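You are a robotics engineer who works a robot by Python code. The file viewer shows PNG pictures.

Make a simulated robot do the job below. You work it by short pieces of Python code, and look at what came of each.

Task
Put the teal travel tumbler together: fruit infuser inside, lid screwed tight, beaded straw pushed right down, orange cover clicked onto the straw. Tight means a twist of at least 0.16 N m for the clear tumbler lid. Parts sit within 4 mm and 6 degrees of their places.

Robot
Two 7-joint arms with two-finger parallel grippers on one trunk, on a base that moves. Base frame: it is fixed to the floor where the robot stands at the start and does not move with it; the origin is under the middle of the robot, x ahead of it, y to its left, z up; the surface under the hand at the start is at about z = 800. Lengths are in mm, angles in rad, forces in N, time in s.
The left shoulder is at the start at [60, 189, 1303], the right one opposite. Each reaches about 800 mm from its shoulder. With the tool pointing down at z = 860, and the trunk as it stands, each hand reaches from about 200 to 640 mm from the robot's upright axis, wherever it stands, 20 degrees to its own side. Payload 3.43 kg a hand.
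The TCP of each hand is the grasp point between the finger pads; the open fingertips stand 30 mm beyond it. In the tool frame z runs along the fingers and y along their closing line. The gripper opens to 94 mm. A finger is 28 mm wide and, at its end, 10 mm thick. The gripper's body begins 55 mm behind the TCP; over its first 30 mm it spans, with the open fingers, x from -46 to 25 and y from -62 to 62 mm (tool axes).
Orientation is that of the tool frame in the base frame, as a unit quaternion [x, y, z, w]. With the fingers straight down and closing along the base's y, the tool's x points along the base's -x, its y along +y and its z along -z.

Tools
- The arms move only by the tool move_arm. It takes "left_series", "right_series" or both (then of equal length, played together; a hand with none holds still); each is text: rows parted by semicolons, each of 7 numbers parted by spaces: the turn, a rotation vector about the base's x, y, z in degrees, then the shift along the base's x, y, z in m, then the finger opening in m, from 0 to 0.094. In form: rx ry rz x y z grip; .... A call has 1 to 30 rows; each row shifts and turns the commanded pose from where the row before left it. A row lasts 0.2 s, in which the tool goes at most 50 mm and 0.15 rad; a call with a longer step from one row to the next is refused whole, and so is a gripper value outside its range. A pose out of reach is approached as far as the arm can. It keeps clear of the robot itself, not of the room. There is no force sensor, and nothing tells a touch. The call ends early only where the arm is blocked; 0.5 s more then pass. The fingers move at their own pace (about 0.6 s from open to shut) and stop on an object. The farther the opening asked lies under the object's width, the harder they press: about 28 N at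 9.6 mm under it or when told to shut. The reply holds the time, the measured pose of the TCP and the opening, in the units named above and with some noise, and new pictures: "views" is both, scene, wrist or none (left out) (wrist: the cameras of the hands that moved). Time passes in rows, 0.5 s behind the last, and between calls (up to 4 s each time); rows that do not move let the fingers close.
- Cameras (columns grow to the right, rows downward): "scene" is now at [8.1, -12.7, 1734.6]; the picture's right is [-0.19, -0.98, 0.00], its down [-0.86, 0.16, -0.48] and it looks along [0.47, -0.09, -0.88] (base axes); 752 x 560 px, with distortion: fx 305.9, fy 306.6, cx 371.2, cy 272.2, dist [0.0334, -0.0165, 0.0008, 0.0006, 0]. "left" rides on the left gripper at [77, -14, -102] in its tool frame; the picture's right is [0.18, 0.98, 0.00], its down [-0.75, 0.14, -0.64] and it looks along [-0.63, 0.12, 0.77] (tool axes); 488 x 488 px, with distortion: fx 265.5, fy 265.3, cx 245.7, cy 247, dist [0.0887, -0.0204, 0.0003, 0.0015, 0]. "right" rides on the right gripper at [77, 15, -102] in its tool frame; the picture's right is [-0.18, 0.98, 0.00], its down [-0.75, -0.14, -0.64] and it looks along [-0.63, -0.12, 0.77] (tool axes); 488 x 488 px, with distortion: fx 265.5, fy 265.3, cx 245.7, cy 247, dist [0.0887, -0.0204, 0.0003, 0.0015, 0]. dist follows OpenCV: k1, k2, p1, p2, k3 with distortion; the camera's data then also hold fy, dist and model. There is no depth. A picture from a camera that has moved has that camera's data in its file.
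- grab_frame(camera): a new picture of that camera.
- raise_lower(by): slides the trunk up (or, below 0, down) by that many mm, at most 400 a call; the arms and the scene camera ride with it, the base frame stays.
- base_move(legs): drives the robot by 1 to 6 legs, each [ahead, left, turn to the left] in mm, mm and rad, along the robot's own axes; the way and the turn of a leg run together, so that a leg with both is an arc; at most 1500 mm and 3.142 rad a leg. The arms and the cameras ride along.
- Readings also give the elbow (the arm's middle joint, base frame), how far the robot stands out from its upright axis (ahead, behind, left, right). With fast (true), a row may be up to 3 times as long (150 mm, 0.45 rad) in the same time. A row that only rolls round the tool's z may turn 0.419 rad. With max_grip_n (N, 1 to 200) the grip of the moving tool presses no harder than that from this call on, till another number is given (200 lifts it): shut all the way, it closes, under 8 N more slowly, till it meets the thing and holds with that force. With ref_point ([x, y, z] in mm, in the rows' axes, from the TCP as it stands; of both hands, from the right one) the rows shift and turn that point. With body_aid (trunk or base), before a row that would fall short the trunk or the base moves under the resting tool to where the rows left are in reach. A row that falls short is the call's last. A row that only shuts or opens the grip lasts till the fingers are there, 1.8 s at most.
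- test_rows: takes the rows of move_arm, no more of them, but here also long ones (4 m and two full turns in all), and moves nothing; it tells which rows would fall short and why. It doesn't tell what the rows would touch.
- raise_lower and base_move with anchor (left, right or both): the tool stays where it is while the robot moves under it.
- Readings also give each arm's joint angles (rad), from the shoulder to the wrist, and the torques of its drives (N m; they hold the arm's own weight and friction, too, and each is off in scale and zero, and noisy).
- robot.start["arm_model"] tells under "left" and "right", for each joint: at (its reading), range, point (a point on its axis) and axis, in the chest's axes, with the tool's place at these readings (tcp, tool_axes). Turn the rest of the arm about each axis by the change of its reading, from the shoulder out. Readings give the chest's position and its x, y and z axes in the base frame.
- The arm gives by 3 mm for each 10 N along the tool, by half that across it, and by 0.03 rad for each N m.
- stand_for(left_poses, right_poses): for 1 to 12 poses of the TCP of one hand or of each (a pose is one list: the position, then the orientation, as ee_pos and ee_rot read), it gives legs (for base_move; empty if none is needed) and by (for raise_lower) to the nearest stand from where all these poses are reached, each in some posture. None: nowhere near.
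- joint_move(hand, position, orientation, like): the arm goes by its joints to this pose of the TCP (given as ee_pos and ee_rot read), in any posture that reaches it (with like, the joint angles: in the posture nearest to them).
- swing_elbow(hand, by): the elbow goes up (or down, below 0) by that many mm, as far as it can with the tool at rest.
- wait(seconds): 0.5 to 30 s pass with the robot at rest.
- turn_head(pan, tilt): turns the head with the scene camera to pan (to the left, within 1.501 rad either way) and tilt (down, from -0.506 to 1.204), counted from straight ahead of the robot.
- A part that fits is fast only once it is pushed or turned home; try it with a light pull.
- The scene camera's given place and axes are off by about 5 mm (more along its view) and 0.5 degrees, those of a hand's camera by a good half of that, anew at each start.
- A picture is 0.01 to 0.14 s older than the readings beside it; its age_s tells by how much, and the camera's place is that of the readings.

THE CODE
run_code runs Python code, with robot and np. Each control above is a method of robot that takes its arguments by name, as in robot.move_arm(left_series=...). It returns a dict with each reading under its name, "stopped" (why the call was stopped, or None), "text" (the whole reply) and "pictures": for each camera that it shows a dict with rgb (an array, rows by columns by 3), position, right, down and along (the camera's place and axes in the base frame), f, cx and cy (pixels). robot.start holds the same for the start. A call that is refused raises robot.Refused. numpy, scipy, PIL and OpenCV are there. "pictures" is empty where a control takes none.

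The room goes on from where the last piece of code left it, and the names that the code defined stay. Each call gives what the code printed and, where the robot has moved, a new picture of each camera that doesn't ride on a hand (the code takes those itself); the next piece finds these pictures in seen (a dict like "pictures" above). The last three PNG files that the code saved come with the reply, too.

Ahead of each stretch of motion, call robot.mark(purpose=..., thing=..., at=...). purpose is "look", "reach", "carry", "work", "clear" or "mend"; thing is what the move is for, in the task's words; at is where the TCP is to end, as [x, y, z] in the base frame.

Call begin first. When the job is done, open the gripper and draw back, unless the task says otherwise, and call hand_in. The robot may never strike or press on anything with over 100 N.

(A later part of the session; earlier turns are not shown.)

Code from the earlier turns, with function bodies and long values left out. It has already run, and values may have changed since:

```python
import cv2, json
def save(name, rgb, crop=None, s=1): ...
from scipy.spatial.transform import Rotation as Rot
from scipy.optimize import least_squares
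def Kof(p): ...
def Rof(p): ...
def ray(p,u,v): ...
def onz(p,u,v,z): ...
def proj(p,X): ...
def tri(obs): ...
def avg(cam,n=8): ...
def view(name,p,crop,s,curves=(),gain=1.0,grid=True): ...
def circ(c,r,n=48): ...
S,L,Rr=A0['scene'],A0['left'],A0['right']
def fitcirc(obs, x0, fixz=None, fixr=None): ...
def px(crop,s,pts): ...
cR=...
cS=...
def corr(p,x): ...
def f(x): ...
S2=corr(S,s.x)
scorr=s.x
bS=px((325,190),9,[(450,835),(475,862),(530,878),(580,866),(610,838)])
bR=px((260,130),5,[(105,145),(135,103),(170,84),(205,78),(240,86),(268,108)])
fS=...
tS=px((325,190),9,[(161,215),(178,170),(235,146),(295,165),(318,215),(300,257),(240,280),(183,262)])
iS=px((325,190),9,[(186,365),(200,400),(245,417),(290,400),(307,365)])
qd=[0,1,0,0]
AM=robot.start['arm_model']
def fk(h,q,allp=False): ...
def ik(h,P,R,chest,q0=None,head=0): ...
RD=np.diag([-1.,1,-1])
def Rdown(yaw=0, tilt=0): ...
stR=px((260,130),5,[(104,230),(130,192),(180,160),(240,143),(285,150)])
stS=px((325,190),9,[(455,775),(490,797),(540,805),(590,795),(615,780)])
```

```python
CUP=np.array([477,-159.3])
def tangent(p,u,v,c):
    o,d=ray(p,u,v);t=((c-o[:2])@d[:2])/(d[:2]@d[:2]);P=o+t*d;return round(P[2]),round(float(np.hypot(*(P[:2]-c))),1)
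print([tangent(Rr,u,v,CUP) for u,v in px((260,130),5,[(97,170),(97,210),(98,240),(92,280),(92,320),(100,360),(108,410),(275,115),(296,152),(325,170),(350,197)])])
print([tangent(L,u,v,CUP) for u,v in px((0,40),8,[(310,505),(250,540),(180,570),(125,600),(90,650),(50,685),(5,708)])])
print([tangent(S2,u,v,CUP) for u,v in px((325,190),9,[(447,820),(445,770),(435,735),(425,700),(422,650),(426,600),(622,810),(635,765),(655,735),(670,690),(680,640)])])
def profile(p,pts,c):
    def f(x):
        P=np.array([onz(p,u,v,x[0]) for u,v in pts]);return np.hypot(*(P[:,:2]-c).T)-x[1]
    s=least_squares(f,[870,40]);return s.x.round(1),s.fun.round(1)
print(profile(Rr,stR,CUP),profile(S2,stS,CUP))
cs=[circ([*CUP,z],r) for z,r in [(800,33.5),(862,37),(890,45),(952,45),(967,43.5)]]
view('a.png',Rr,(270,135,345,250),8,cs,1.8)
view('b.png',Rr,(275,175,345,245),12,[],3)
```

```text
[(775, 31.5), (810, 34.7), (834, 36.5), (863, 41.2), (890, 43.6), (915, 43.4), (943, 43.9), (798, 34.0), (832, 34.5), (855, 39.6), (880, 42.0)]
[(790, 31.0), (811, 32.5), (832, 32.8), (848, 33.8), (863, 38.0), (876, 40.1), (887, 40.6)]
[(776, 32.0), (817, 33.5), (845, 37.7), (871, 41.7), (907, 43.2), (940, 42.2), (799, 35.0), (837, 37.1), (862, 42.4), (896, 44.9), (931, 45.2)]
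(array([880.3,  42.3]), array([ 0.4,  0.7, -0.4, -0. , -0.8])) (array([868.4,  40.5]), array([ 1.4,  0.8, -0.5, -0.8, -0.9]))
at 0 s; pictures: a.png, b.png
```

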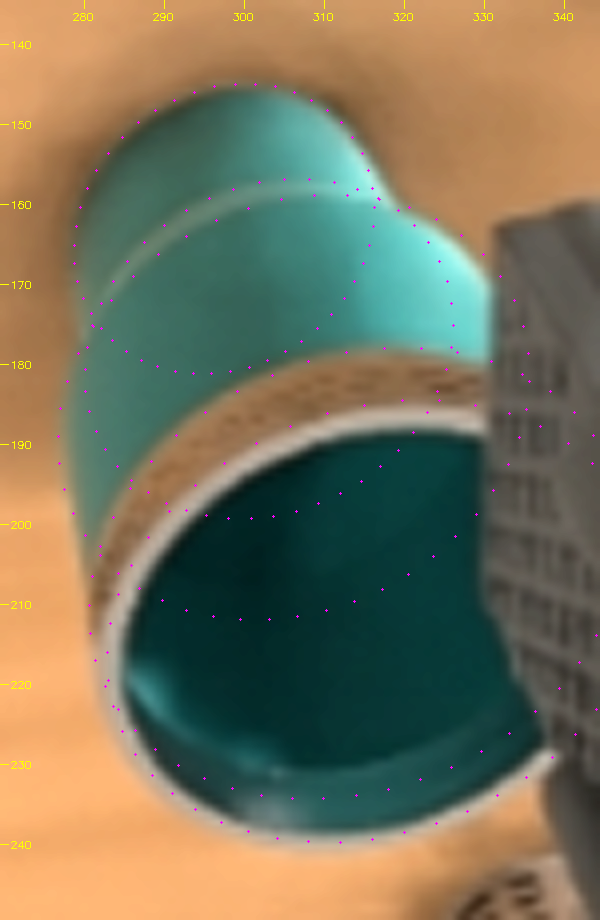

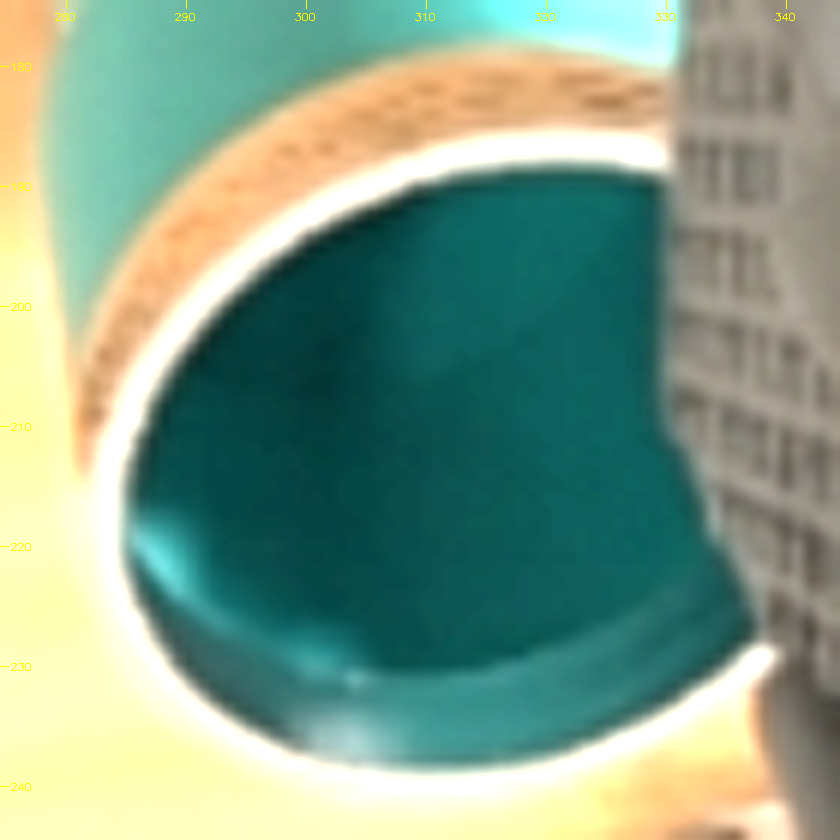

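```python
def Q(R): return list(Rot.from_matrix(R).as_quat())
def Rside(yaw,pitch):
    # fingers point along heading yaw, pitched down; camera up
    z=np.array([np.cos(np.radians(yaw))*np.cos(np.radians(pitch)),np.sin(np.radians(yaw))*np.cos(np.radians(pitch)),-np.sin(np.radians(pitch))])
    x=np.array([0,0,1.])-z*z[2];x/=np.linalg.norm(x);return np.c_[x,np.cross(z,x),z]
ch=np.array([205,-20,1303.])
rng=np.random.default_rng(0)
def ikall(h,P,R,ch,n=12):
    rg=np.array(AM[h]['range']);out=[]
    for i in range(n):
        q0=np.array(AM[h]['at']);q0[4:]=rng.uniform(rg[4:,0],rg[4:,1]);q,e=ik(h,P,R,ch,q0)
        if e<1 and not any(np.abs(q-o)[4:].max()<.3 for o in out): out.append(q)
    return out
for yaw in [30,50,70,90,110,130]:
    R=Rside(yaw,20);P=np.array([477,-159.3,843])-12*np.array([np.cos(np.radians(yaw)),np.sin(np.radians(yaw)),0])
    print(yaw,ikall('right',P,R,ch))
rp=[[695,-85,915]+Q(Rdown(10)),[477,-160,1080]+Q(Rdown(10)),[477,-172,843]+Q(Rside(90,20)),[811,-90,835]+Q(Rdown(10,12))]
lp=[[374,75,860]+Q(Rdown(120)),[477,-160,1030]+Q(Rdown(100)),[616,92,1050]+Q(Rdown(-20)),[477,-160,1255]+Q(Rdown(-50))]
print(robot.stand_for(left_poses=lp,right_poses=rp)['text'])
print(robot.stand_for(left_poses=lp,right_poses=rp[:3])['text'])
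print(robot.stand_for(left_poses=lp[:2],right_poses=rp)['text'])
print(robot.stand_for(left_poses=lp[:1],right_poses=rp[3:])['text'])
```

```text
30 [array([-2.17,  2.  ,  0.86,  1.34,  1.29, -1.34, -2.03]), array([ 0.97,  1.69,  0.82,  1.37, -1.28, -1.36,  2.38])]
50 [array([ 0.92,  1.69,  0.57,  1.48, -1.55, -1.16,  2.5 ]), array([-2.22,  2.22,  0.85,  1.26,  1.16, -1.63, -2.01])]
70 [array([ 0.78,  1.66,  0.46,  1.42, -1.84, -1.08,  2.73])]
90 [array([ 0.63,  1.39,  1.42,  0.13, -2.25, -1.35, -2.97]), array([ 0.63,  1.72,  0.27,  1.37, -2.12, -1.1 ,  2.95])]
110 [array([ 0.47,  1.48,  1.07,  0.35, -2.43, -1.4 , -2.97])]
130 [array([ 0.3 ,  1.61,  0.76,  0.45, -2.61, -1.49, -2.97])]
legs: None
by: None
legs: [[150.0, -75.0, 0.0]]
by: 0.0
legs: [[150.0, 0.0, 0.0], [0.0, 0.0, 0.524]]
by: 0.0
legs: [[225.0, -75.0, 0.0], [0.0, 0.0, 0.524]]
by: -100.0
at 0 s; pictures: scene
```

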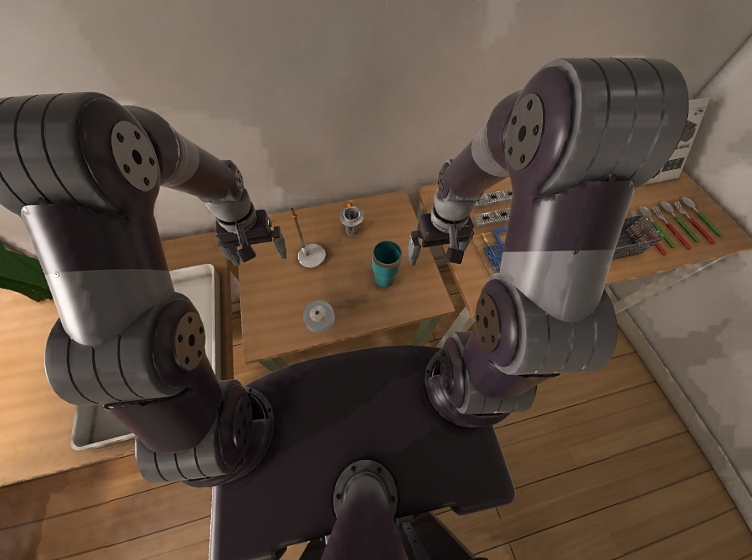

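```python
robot.mark(purpose="reach",thing="fruit infuser",at=[695,-85,918])
r=robot.base_move(legs=[[187,-22,0]])
print(r['text'])
A1={c:avg(c) for c in ['scene','left','right']}
save('l.png',A1['left']['rgb'],(0,0,488,330),2)
save('r.png',A1['right']['rgb'],(0,0,488,330),2)
print(np.std([robot.grab_frame(camera='right')['pictures']['right']['position'] for i in range(6)],0))
```

```text
t: 2.3
left_ee_pos: [606.3, 140.3, 1157.1]
left_ee_rot: [-0.002, 1.0, 0.001, 0.0]
left_finger_gap: 93.7
left_joint angles: [-0.079, 0.4, 0.159, 1.972, 0.0, 0.613, 0.079]
left_joint torques: [-0.37, -12.36, -7.12, -3.37, -0.08, -0.09, 0.03]
left_elbow: [420.5, 153.6, 1568.4]
right_ee_pos: [531.4, -251.8, 1170.1]
right_ee_rot: [-0.002, 1.0, 0.001, -0.001]
right_finger_gap: 93.9
right_joint angles: [0.15, 0.086, 0.367, 2.143, 0.002, 0.548, -0.152]
right_joint torques: [0.72, -7.81, -6.64, -4.03, 0.04, -0.04, -0.05]
right_elbow: [359.5, -230.1, 1588.3]
trunk travel left (down, up): [-875.0, 115.0]
robot x, y, heading: [186.4, -21.4, 0.001]
stands out: [466.0, 239.0, 259.0, 294.0]
chest position: [188.7, -22.5, 1304.0]
chest axes: [[1.0, 0.0031, -0.0015], [-0.0031, 1.0, 0.0003], [0.0015, -0.0003, 1.0]]
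head pan, tilt: [-0.187, 1.068]
[5.68434189e-14 2.84217094e-14 0.00000000e+00]
at 2 s; pictures: scene, l.png, r.png
```

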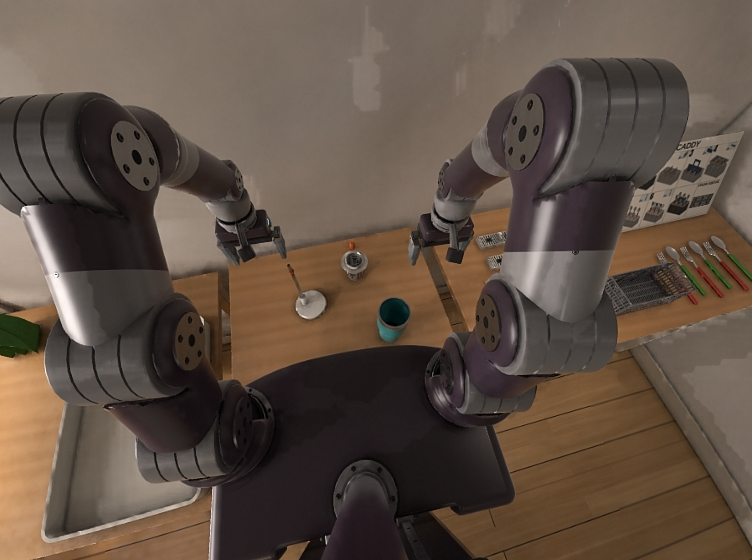

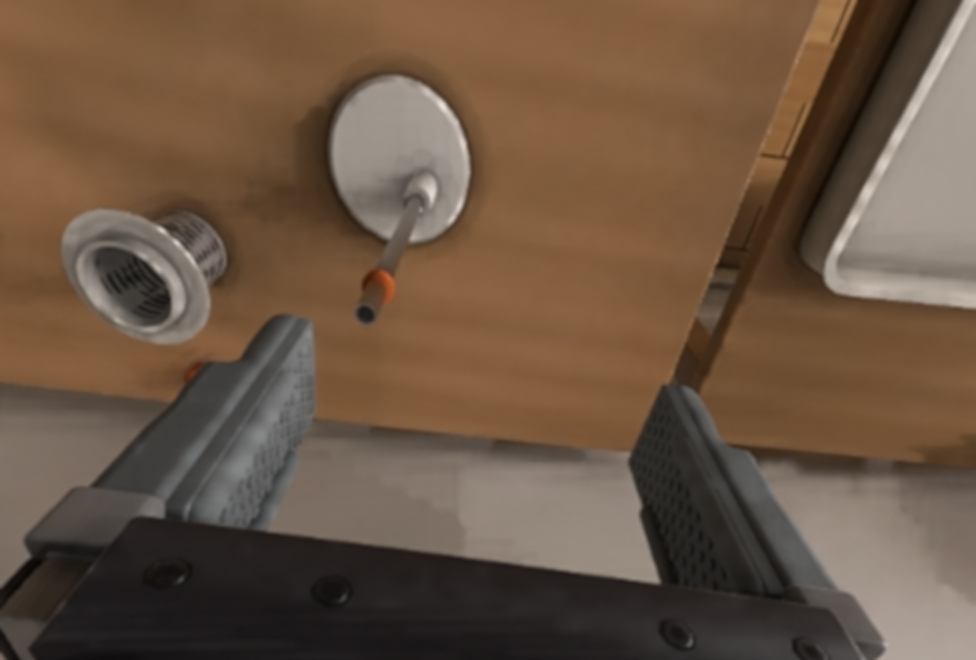

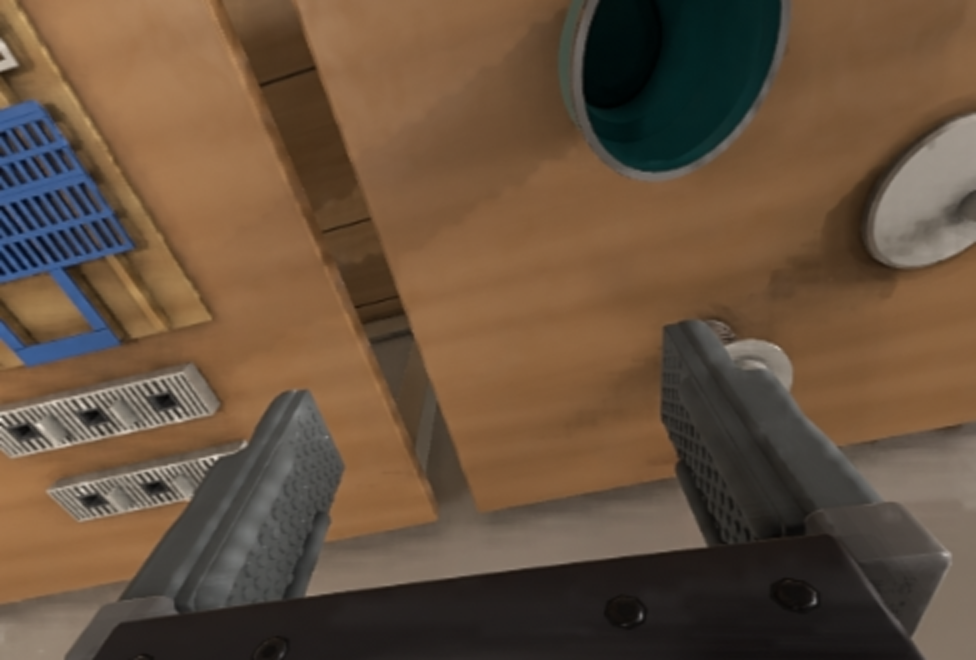

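```python
S1=corr(A1['scene'],scorr);L1=A1['left'];R1=A1['right']
view('a.png',L1,(20,90,130,205),8,gain=1.3)
view('b.png',R1,(270,0,405,100),7,gain=2)
view('c.png',S1,(280,232,420,348),7,gain=1.4)
print(L1['position'],R1['position'],S1['position'])
```

```text
[ 529.5  124.3 1259.7] [ 453.9 -237.3 1272.7] [ 193.41213682  -38.55183198 1734.48178426]
at 2 s; pictures: a.png, b.png, c.png
```

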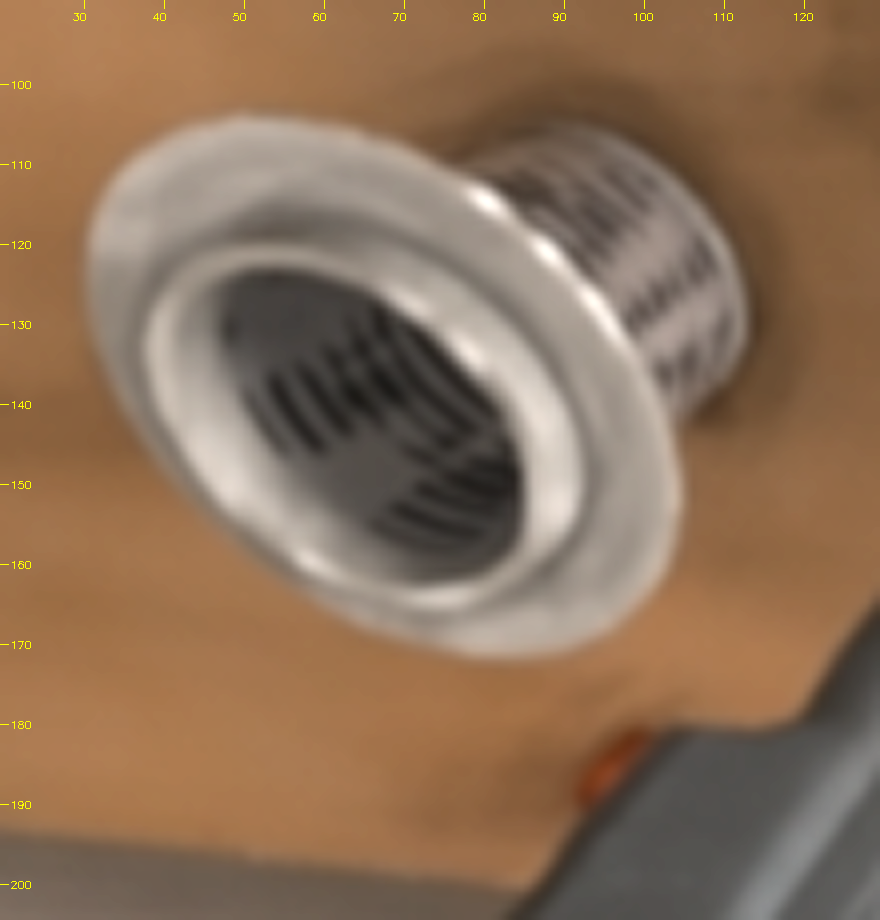

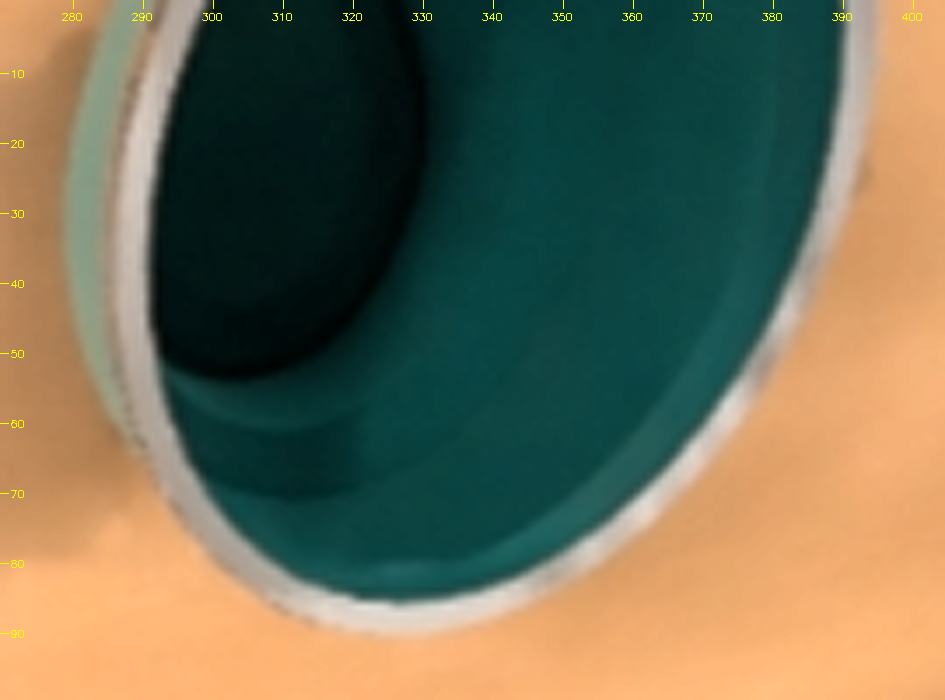

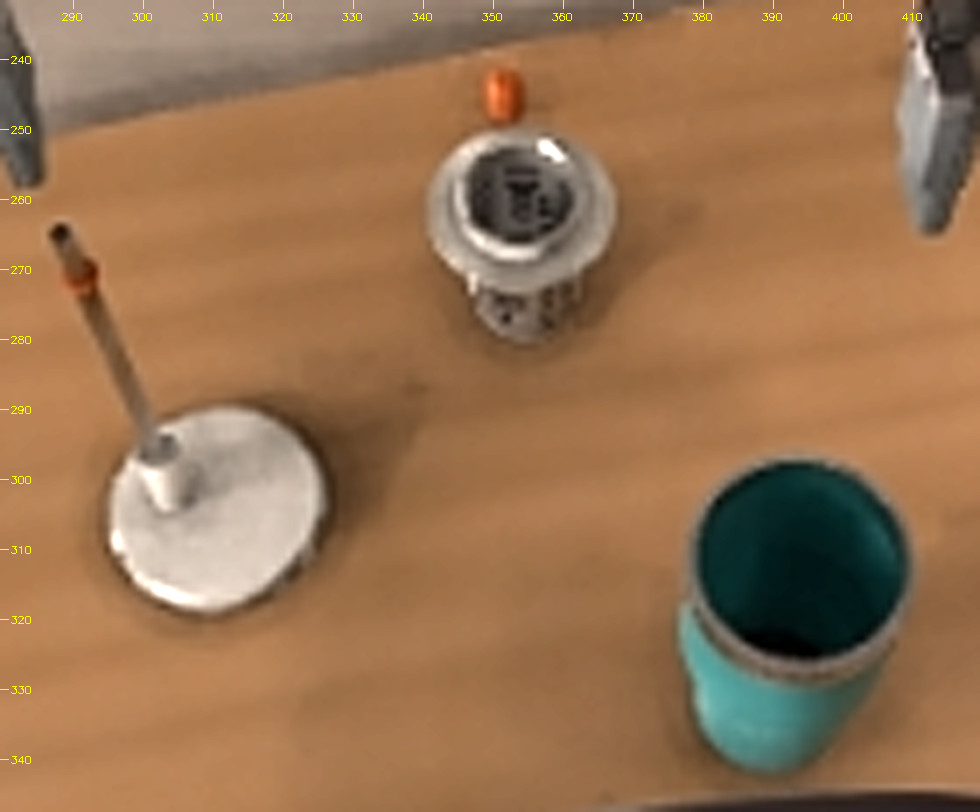

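```python
fL=px((20,90),8,[(86,280),(100,200),(160,140),(250,116),(360,130),(450,170),(560,250),(640,360),(683,490),(670,575),(610,638),(510,660),(400,645),(300,595),(190,505),(115,390)])
tL=px((20,90),8,[(144,350),(165,285),(230,250),(310,252),(400,290),(490,370),(545,460),(548,530),(510,585),(440,608),(350,590),(260,530),(185,450)])
iL=px((20,90),8,[(510,130),(570,122),(640,150),(710,215),(748,300),(738,355),(700,400)])
fS1=px((280,232),7,[(427,210),(440,170),(470,140),(575,142),(605,172),(617,210),(603,250),(570,277),(522,288),(475,277),(440,250)])
cR1=px((270,0),7,[(135,30),(117,150),(113,280),(130,400),(175,510),(270,600),(400,634),(540,600),(660,515),(770,385),(845,230),(877,60)])
cR1i=px((270,0),7,[(200,20),(165,130),(150,280),(165,390),(210,500),(290,578),(400,601),(520,572),(640,490),(745,365),(812,220),(843,60)])
cS1=px((280,232),7,[(688,565),(703,505),(745,465),(800,451),(860,470),(900,510),(915,560),(900,620),(860,660),(805,675),(745,660),(705,620)])
print('flange',fitcirc([(L1,fL),(S1,fS1),(S2,fS)],[695,-85,883,42]))
for z in [875,880,885,890,895]: print(z,fitcirc([(L1,fL)],[695,-85,883,42],fixz=z),fitcirc([(L1,tL)],[695,-85,883,42],fixz=z+12),fitcirc([(S1,fS1)],[695,-85,883,42],fixz=z))
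print('ibase',fitcirc([(L1,iL)],[695,-85,883,25],fixz=801))
print('rim RR',fitcirc([(Rr,cR),(R1,cR1)],[477,-160,967,43]))
print('rim SS',fitcirc([(S2,cS),(S1,cS1)],[477,-160,967,43]))
print('rim inner',fitcirc([(R1,cR1i)],[477,-160,967,43],fixz=967),fitcirc([(R1,cR1)],[477,-160,967,43],fixz=967))
print('straw top',tri([(L1,183,157),(S1,288.1,264.7),(S2,291.6,208.5)]))
print('bead',tri([(L1,189,143),(S1,291,271),(S2,293.8,215.7)]))
print('tube',tri([(L1,209,97.5),(S1,302.5,295.3),(L,186.5,215.5),(Rr,450.5,224)]))
print('cover',tri([(L1,98,187),(S1,351.6,245.3),(S2,348.8,205)]))
view('a.png',L1,(160,30,245,170),7,gain=1.3)
```

```text
flange (array([701.2, -86.2, 878.7,  43.9]), 0.97)
875 (array([703.4, -88.7, 875. ,  44.8]), 0.35) (array([703.6, -89.7, 887. ,  29. ]), 0.42) (array([704.2, -86. , 875. ,  43.8]), 0.54)
880 (array([701.1, -86. , 880. ,  44.2]), 0.35) (array([701.3, -86.8, 892. ,  28.6]), 0.41) (array([701.2, -85.8, 880. ,  43.5]), 0.54)
885 (array([698.9, -83.2, 885. ,  43.6]), 0.34) (array([698.9, -84. , 897. ,  28.2]), 0.41) (array([698.3, -85.5, 885. ,  43.2]), 0.54)
890 (array([696.6, -80.4, 890. ,  43. ]), 0.34) (array([696.6, -81.1, 902. ,  27.8]), 0.4) (array([695.3, -85.2, 890. ,  43. ]), 0.53)
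895 (array([694.3, -77.7, 895. ,  42.4]), 0.33) (array([694.3, -78.2, 907. ,  27.4]), 0.4) (array([692.3, -84.9, 895. ,  42.7]), 0.53)
ibase (array([699.5, -84.1, 801. ,  25.6]), 0.24)
rim RR (array([ 478.6, -159.6,  966. ,   44.4]), 0.92)
rim SS (array([ 475.8, -160.9,  966.9,   44. ]), 0.65)
rim inner (array([ 478.5, -159.7,  967. ,   40.6]), 0.23) (array([ 477.4, -159.8,  967. ,   45.4]), 0.46)
straw top (array([ 618.7660955 ,   91.69558589, 1050.05800897]), [0.7, 0.8, 1.0])
bead (array([ 618.48816522,   91.67750937, 1018.15480896]), [1.1, 0.2, 1.0])
tube (array([615.44049893,  91.77575948, 864.18705731]), [1.5, 2.4, 0.9, 0.4])
cover (array([802.1105376 , -89.89282937, 820.05993205]), [0.3, 0.9, 0.9])
at 2 s; pictures: a.png
```

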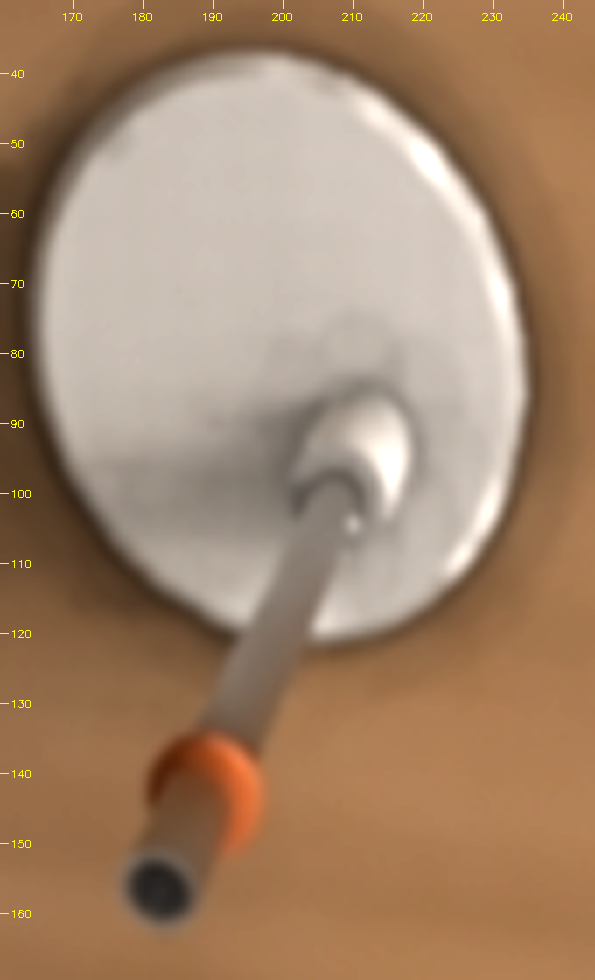

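```python
from scipy.spatial.transform import Slerp
last=r
def pose(h,rr=None):
    rr=rr or last
    return np.array(rr[h+'_ee_pos'],float),Rot.from_quat(rr[h+'_ee_rot']).as_matrix()
cmd={h:[*pose(h),0.094] for h in ['left','right']}
def plan(h,wps,v=42,w=0.135,blend=40,n=None,ease=True):
    # wps: list of (P,R or None,grip or None); returns list of absolute (P,R,g)
    pts=[tuple(cmd[h])]
    for P,R,g in wps: pts.append((np.array(P,float) if P is not None else pts[-1][0],pts[-1][1] if R is None else R,pts[-1][2] if g is None else g))
    Ps=[pts[0][0]];Rs=[pts[0][1]];Gs=[pts[0][2]];knots=[]
    for a,b in zip(pts[:-1],pts[1:]):
        rv=Rot.from_matrix(b[1]@a[1].T).as_rotvec();c=max(np.linalg.norm(b[0]-a[0])/v,np.linalg.norm(rv)/w,0.05)
        m=max(2,int(c*40))
        for t in np.arange(1,m+1)/m:
            Ps.append(a[0]+t*(b[0]-a[0]));Rs.append(Rot.from_rotvec(rv*t).as_matrix()@a[1]);Gs.append(a[2]+t*(b[2]-a[2]))
        knots.append(len(Ps)-1)
    Ps=np.array(Ps);N=len(Ps)
    kb=[0]+knots;P2=Ps.copy()
    for i,k in enumerate(knots[:-1]):
        i0=k
        while i0>(kb[i]+k)//2 and np.linalg.norm(Ps[i0]-Ps[k])<blend: i0-=1
        i1=k
        while i1<(kb[i+2]+k)//2 and np.linalg.norm(Ps[i1]-Ps[k])<blend: i1+=1
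        for j in range(i0,i1+1):
            if i1>i0:
                t=(j-i0)/(i1-i0);P2[j]=(1-t)**2*Ps[i0]+2*t*(1-t)*Ps[k]+t*t*Ps[i1]
    dR=Rot.from_matrix(np.array(Rs[1:])@np.transpose(np.array(Rs[:-1]),(0,2,1))).magnitude()
    s=np.r_[0,np.cumsum(np.maximum(np.maximum(np.linalg.norm(np.diff(P2,axis=0),axis=1)/v,dR/w),1e-6))]
    if n is None: n=int(np.ceil(s[-1]+(1.5 if ease else 0)))
    n=max(n,1);wt=np.ones(n)
    if ease and n>=4: wt[0]=.5;wt[-1]=.3;wt[-2]=.7
    elif ease and n>=2: wt[-1]=.5
    ss=np.cumsum(wt)/wt.sum()*s[-1];out=[]
    for x in ss:
        u=np.interp(x,s,np.arange(N));i=min(int(u),N-2);t=u-i
        out.append((P2[i]+t*(P2[i+1]-P2[i]),Rot.from_rotvec(t*Rot.from_matrix(Rs[i+1]@Rs[i].T).as_rotvec()).as_matrix()@Rs[i],Gs[i]+t*(Gs[i+1]-Gs[i])))
    return out
def rows(h,path):
    P,R,g=cmd[h];o=[]
    for P2,R2,g2 in path:
        o.append(' '.join(['%.4f'%x for x in Rot.from_matrix(R2@R.T).as_rotvec(degrees=True)]+['%.5f'%x for x in (P2-P)/1000]+['%.4f'%min(max(g2,0),0.094)]));P,R=P2,R2
    return '; '.join(o)
def test(**paths): print(robot.test_rows(**{h+'_series':rows(h,p) for h,p in paths.items()})['text'])
def go(left=None,right=None,**kw):
    global last
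    paths={h:p for h,p in (('left',left),('right',right)) if p}
    n=max(len(p) for p in paths.values());paths={h:p+[p[-1]]*(n-len(p)) for h,p in paths.items()}
    last=robot.move_arm(**{h+'_series':rows(h,p) for h,p in paths.items()},**kw)
    print('t',last['t'],'rows',n,'stopped',last['stopped'],'chest',last['chest position'])
    if last['stopped']: print(last['text'])
    for h,p in paths.items():
        cmd[h]=list(p[-1]);P,R=pose(h)
        print(h,P,'err',np.round(P-cmd[h][0],1),'rot err',np.round(Rot.from_matrix(R@cmd[h][1].T).as_rotvec(degrees=True),2),'gap',last[h+'_finger_gap'],'\n q',last[h+'_joint angles'],'tq',last[h+'_joint torques'])
    return last
def grip(h,g,n=1): return [(cmd[h][0],cmd[h][1],g)]*n
INF=np.array([700,-85.])
p=plan('right',[([*INF,1040],Rdown(-95),0.084),([*INF,975],Rdown(-115),None)])
test(right=p);print(len(p))
```

```text
every row is in reach
17
at 2 s; pictures: scene
```

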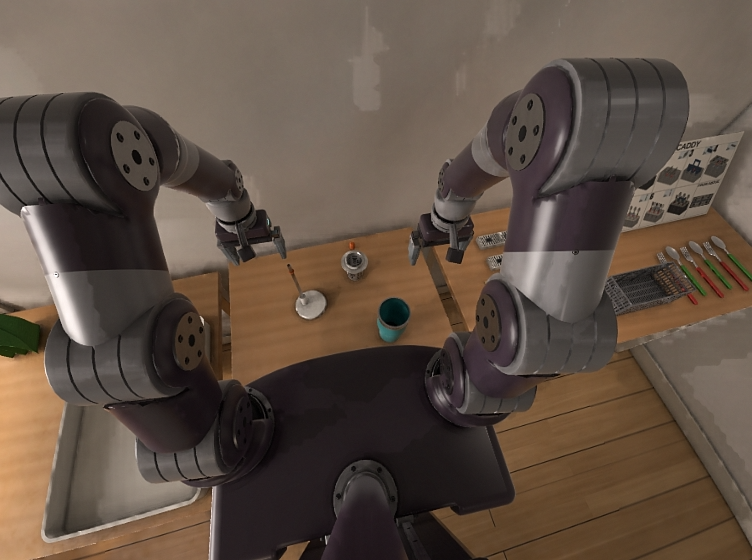

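```python
robot.mark(purpose="reach",thing="fruit infuser",at=[700,-85,915])
go(right=p)
R2=avg('right',5);L2=avg('left',5)
cs=[circ([*INF,882],43),circ([*INF,895],29.5)]
view('a.png',R2,(60,0,440,300),3,cs,1.2)
view('b.png',L2,(0,0,250,250),3,cs,1.2)
```

```text
t 6.6 rows 17 stopped None chest [187.7, -21.5, 1302.2]
right [699.3 -85.  975.4] err [-0.7  0.   0.4] rot err [-0.06  0.1   0.25] gap 84.3 
 q [-0.269, 1.007, 0.312, 1.274, -0.003, 0.55, 2.278] tq [0.47, -15.69, -8.97, -4.02, -0.01, -0.02, -0.07]
at 7 s; pictures: scene, a.png, b.png
```

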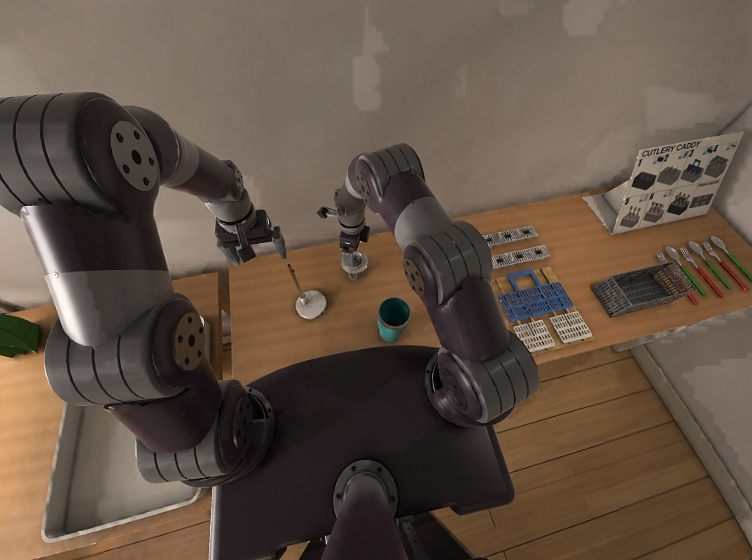

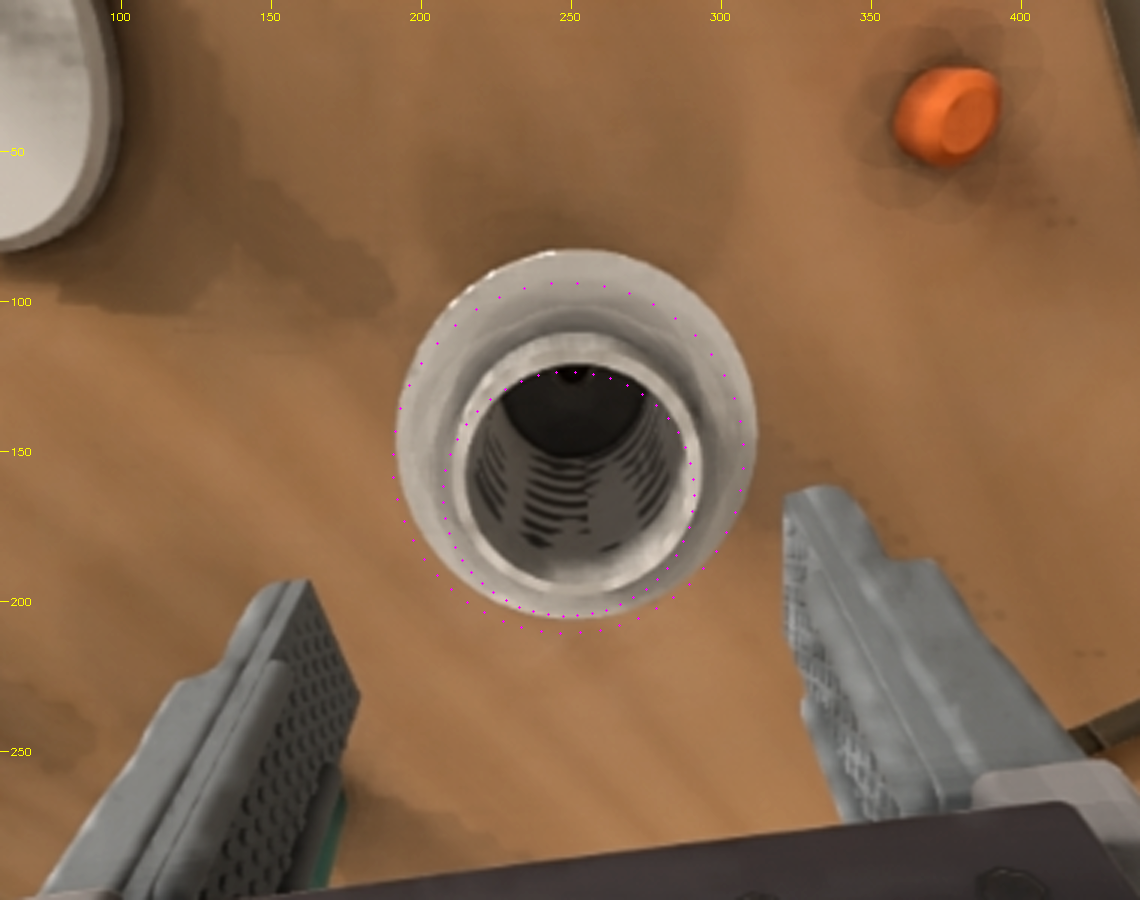

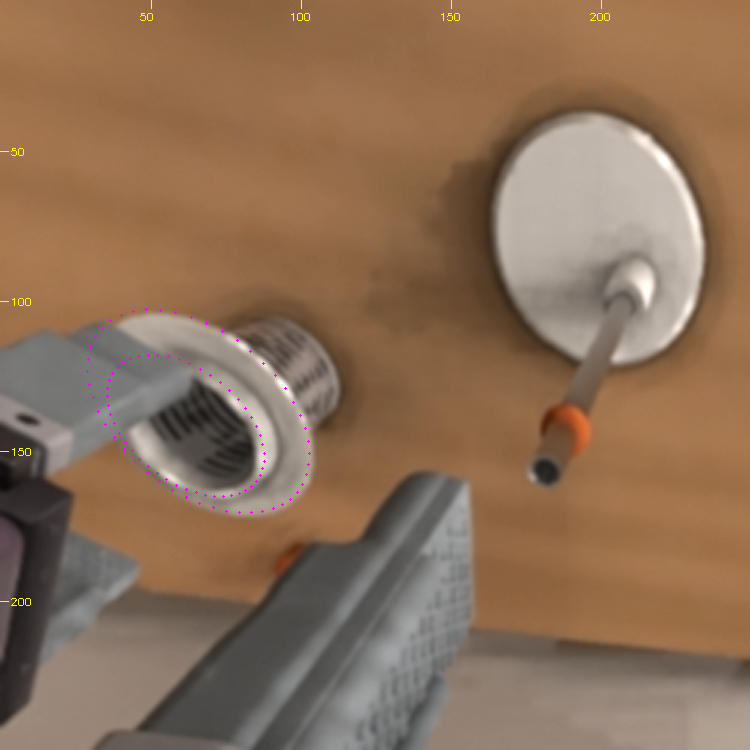

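```python
P,R=pose('right');g=last['right_finger_gap']/2
cor=np.array([[14,g,30],[-14,g,30],[14,-g,30],[-14,-g,30],[14,g,0],[-14,g,0],[14,-g,0],[-14,-g,0]])
W=P+cor@R.T
print(proj(R2,W).round(1))
print('cam in tool',R.T@(R2['position']-P),(Rof(R2)@R).round(4))
a=view(None,R2,(120,175,200,275),7,[W],1.4);b=view(None,R2,(305,150,385,250),7,[W],1.4)
save('a.png',np.hstack([a,b]))
view('b.png',L2,(0,95,90,225),7,[W],1.4)
view('c.png',R2,(180,70,325,220),7,[],1.3)
```

```text
[[325.  170.6]
 [324.4 216. ]
 [168.9 197.5]
 [185.7 236.9]
 [340.7 200.8]
 [338.1 249.7]
 [154.7 229.8]
 [175.9 271.4]]
cam in tool [  79.32018538   13.23869349 -100.54812374] [[-0.1829  0.9831  0.001 ]
 [-0.7517 -0.1391 -0.6446]
 [-0.6336 -0.1186  0.7645]]
at 7 s; pictures: a.png, b.png, c.png
```

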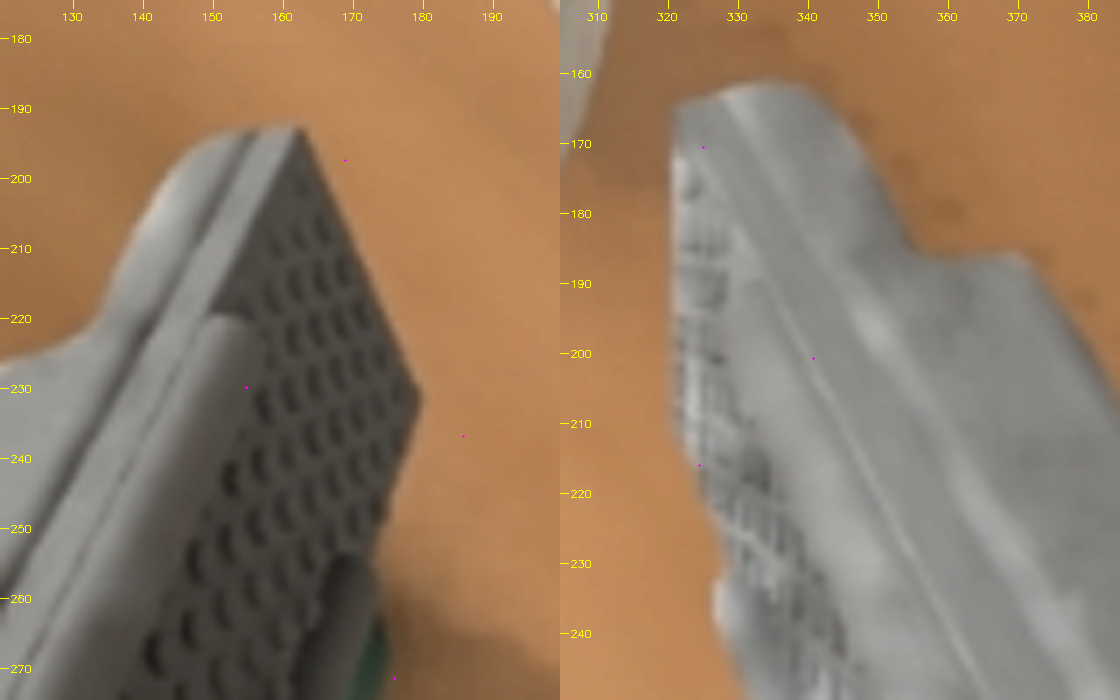

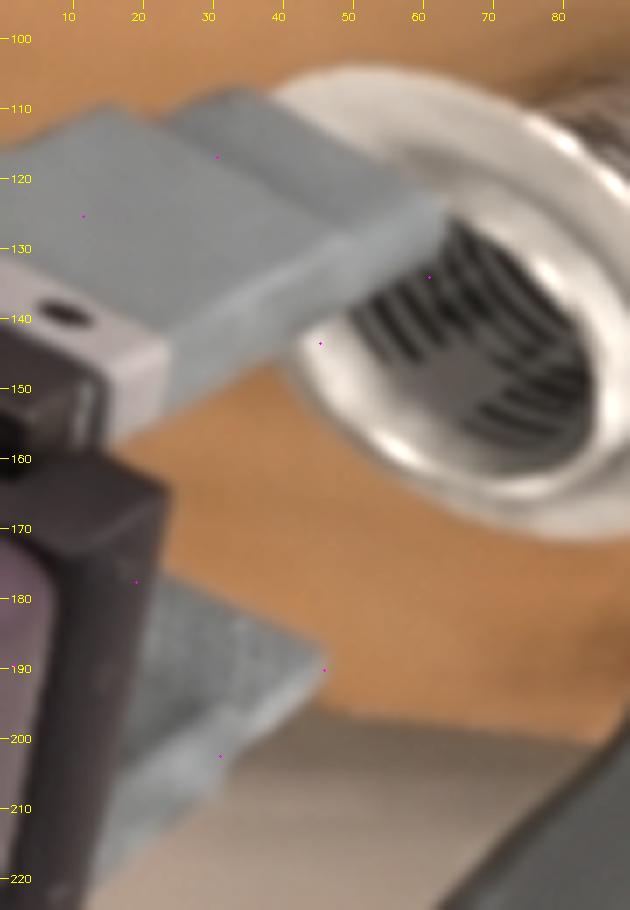

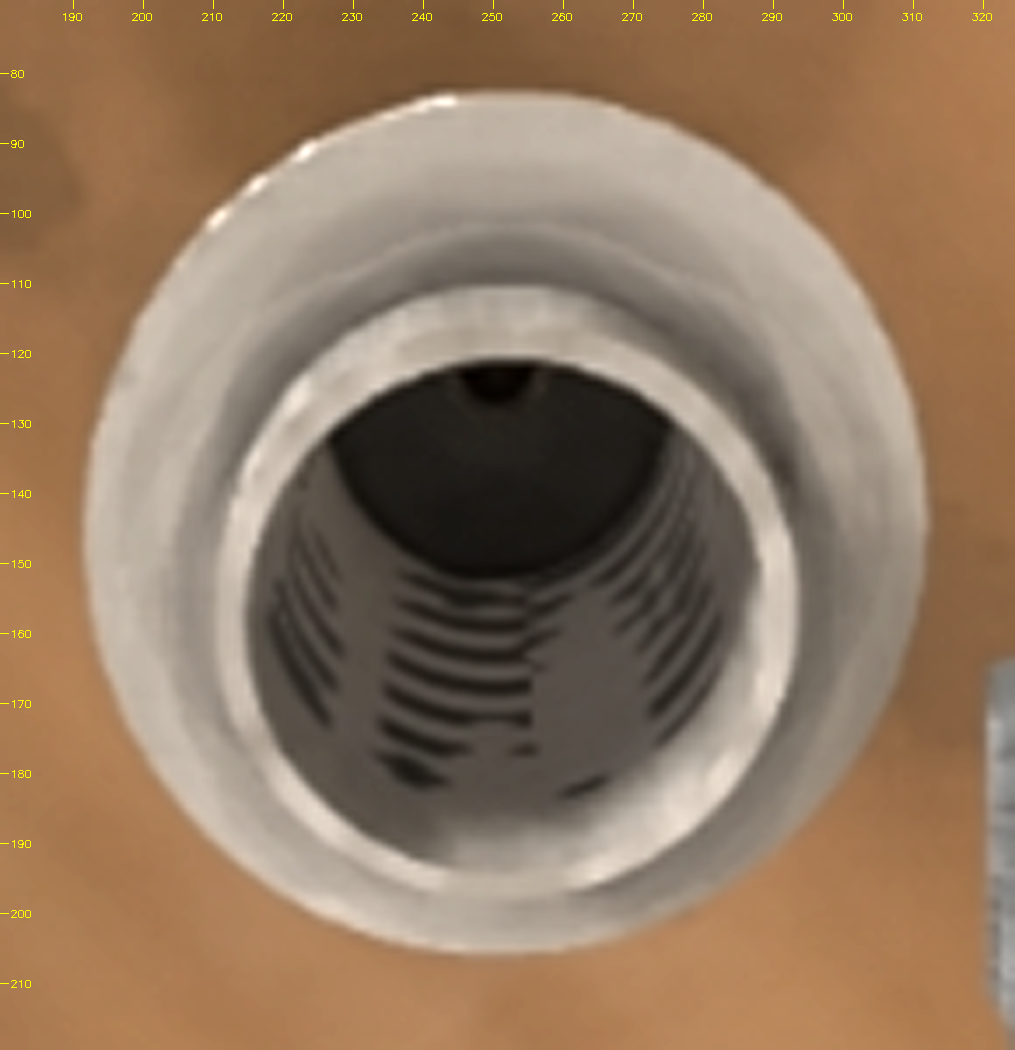

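```python
from scipy.ndimage import map_coordinates, gaussian_filter
def orth(M): U,_,V=np.linalg.svd(M);return U@V
MNT={'right':(np.array([77,15,-102.]),orth(np.array([[-0.1836,0.983,0],[-0.7543,-0.141,-0.6412],[-0.6303,-0.1177,0.7674]]))),
     'left':(np.array([77,-14,-102.]),orth(np.array([[0.1836,0.983,0],[-0.7543,0.141,-0.6412],[-0.6303,0.1177,0.7674]])))}
def toolpose(p,h):
    t,M=MNT[h];R=Rof(p).T@M;return p['position']-R@t,R
def edgepts(p,curve,rng_=2.5,pol=0,minmag=4,chan=None):
    im=p['rgb'].astype(float)
    if chan is not None: im=(im@np.array(chan,float))[...,None]
    uv=proj(p,curve);tg=np.gradient(uv,axis=0);nr=np.c_[tg[:,1],-tg[:,0]];nr/=np.linalg.norm(nr,axis=1)[:,None]
    c=uv.mean(0);nr*=np.sign(np.sum((uv-c)*nr))
    ts=np.arange(-rng_-.5,rng_+.51,.25);out=[]
    for q,n in zip(uv,nr):
        xy=q+ts[:,None]*n
        if xy.min()<1 or xy[:,0].max()>im.shape[1]-2 or xy[:,1].max()>im.shape[0]-2: continue
        pr=np.array([map_coordinates(im[...,k],[xy[:,1],xy[:,0]],order=1) for k in range(im.shape[2])]).T
        d=pr[4:]-pr[:-4];g=np.linalg.norm(d,axis=1) if pol==0 else pol*d.mean(1)
        i=np.argmax(g)
        if g[i]<minmag or i==0 or i==len(g)-1: continue
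        lo=max(0,i-4);hi=min(len(g),i+5);w=np.clip(g[lo:hi]-.7*g[i],0,None)
        out.append(q+n*(w@ts[2:-2][lo:hi]/w.sum()))
    return np.array(out)
def showpts(p,crop,s,pts,gain=1.3,curves=()):
    im=view(None,p,crop,s,curves,gain)
    for u,v in pts: cv2.circle(im,(int(round((u-crop[0]+.5)*s-.5)),int(round((v-crop[1]+.5)*s-.5))),2,(0,255,0),-1)
    return im
def tile(name,ims):
    H=max(i.shape[0] for i in ims);save(name,np.hstack([np.pad(i,((0,H-i.shape[0]),(0,4),(0,0))) for i in ims]))
tile('a.png',[view(None,Rr,(130,180,185,250),7,[],1.4),view(None,Rr,(320,150,375,220),7,[],1.4)])
tile('b.png',[view(None,L,(125,145,180,225),7,[],1.4),view(None,L,(305,180,360,250),7,[],1.4)])
view('c.png',R2,(345,10,410,70),12,[],1.1)
```

```text
at 7 s; pictures: a.png, b.png, c.png
```

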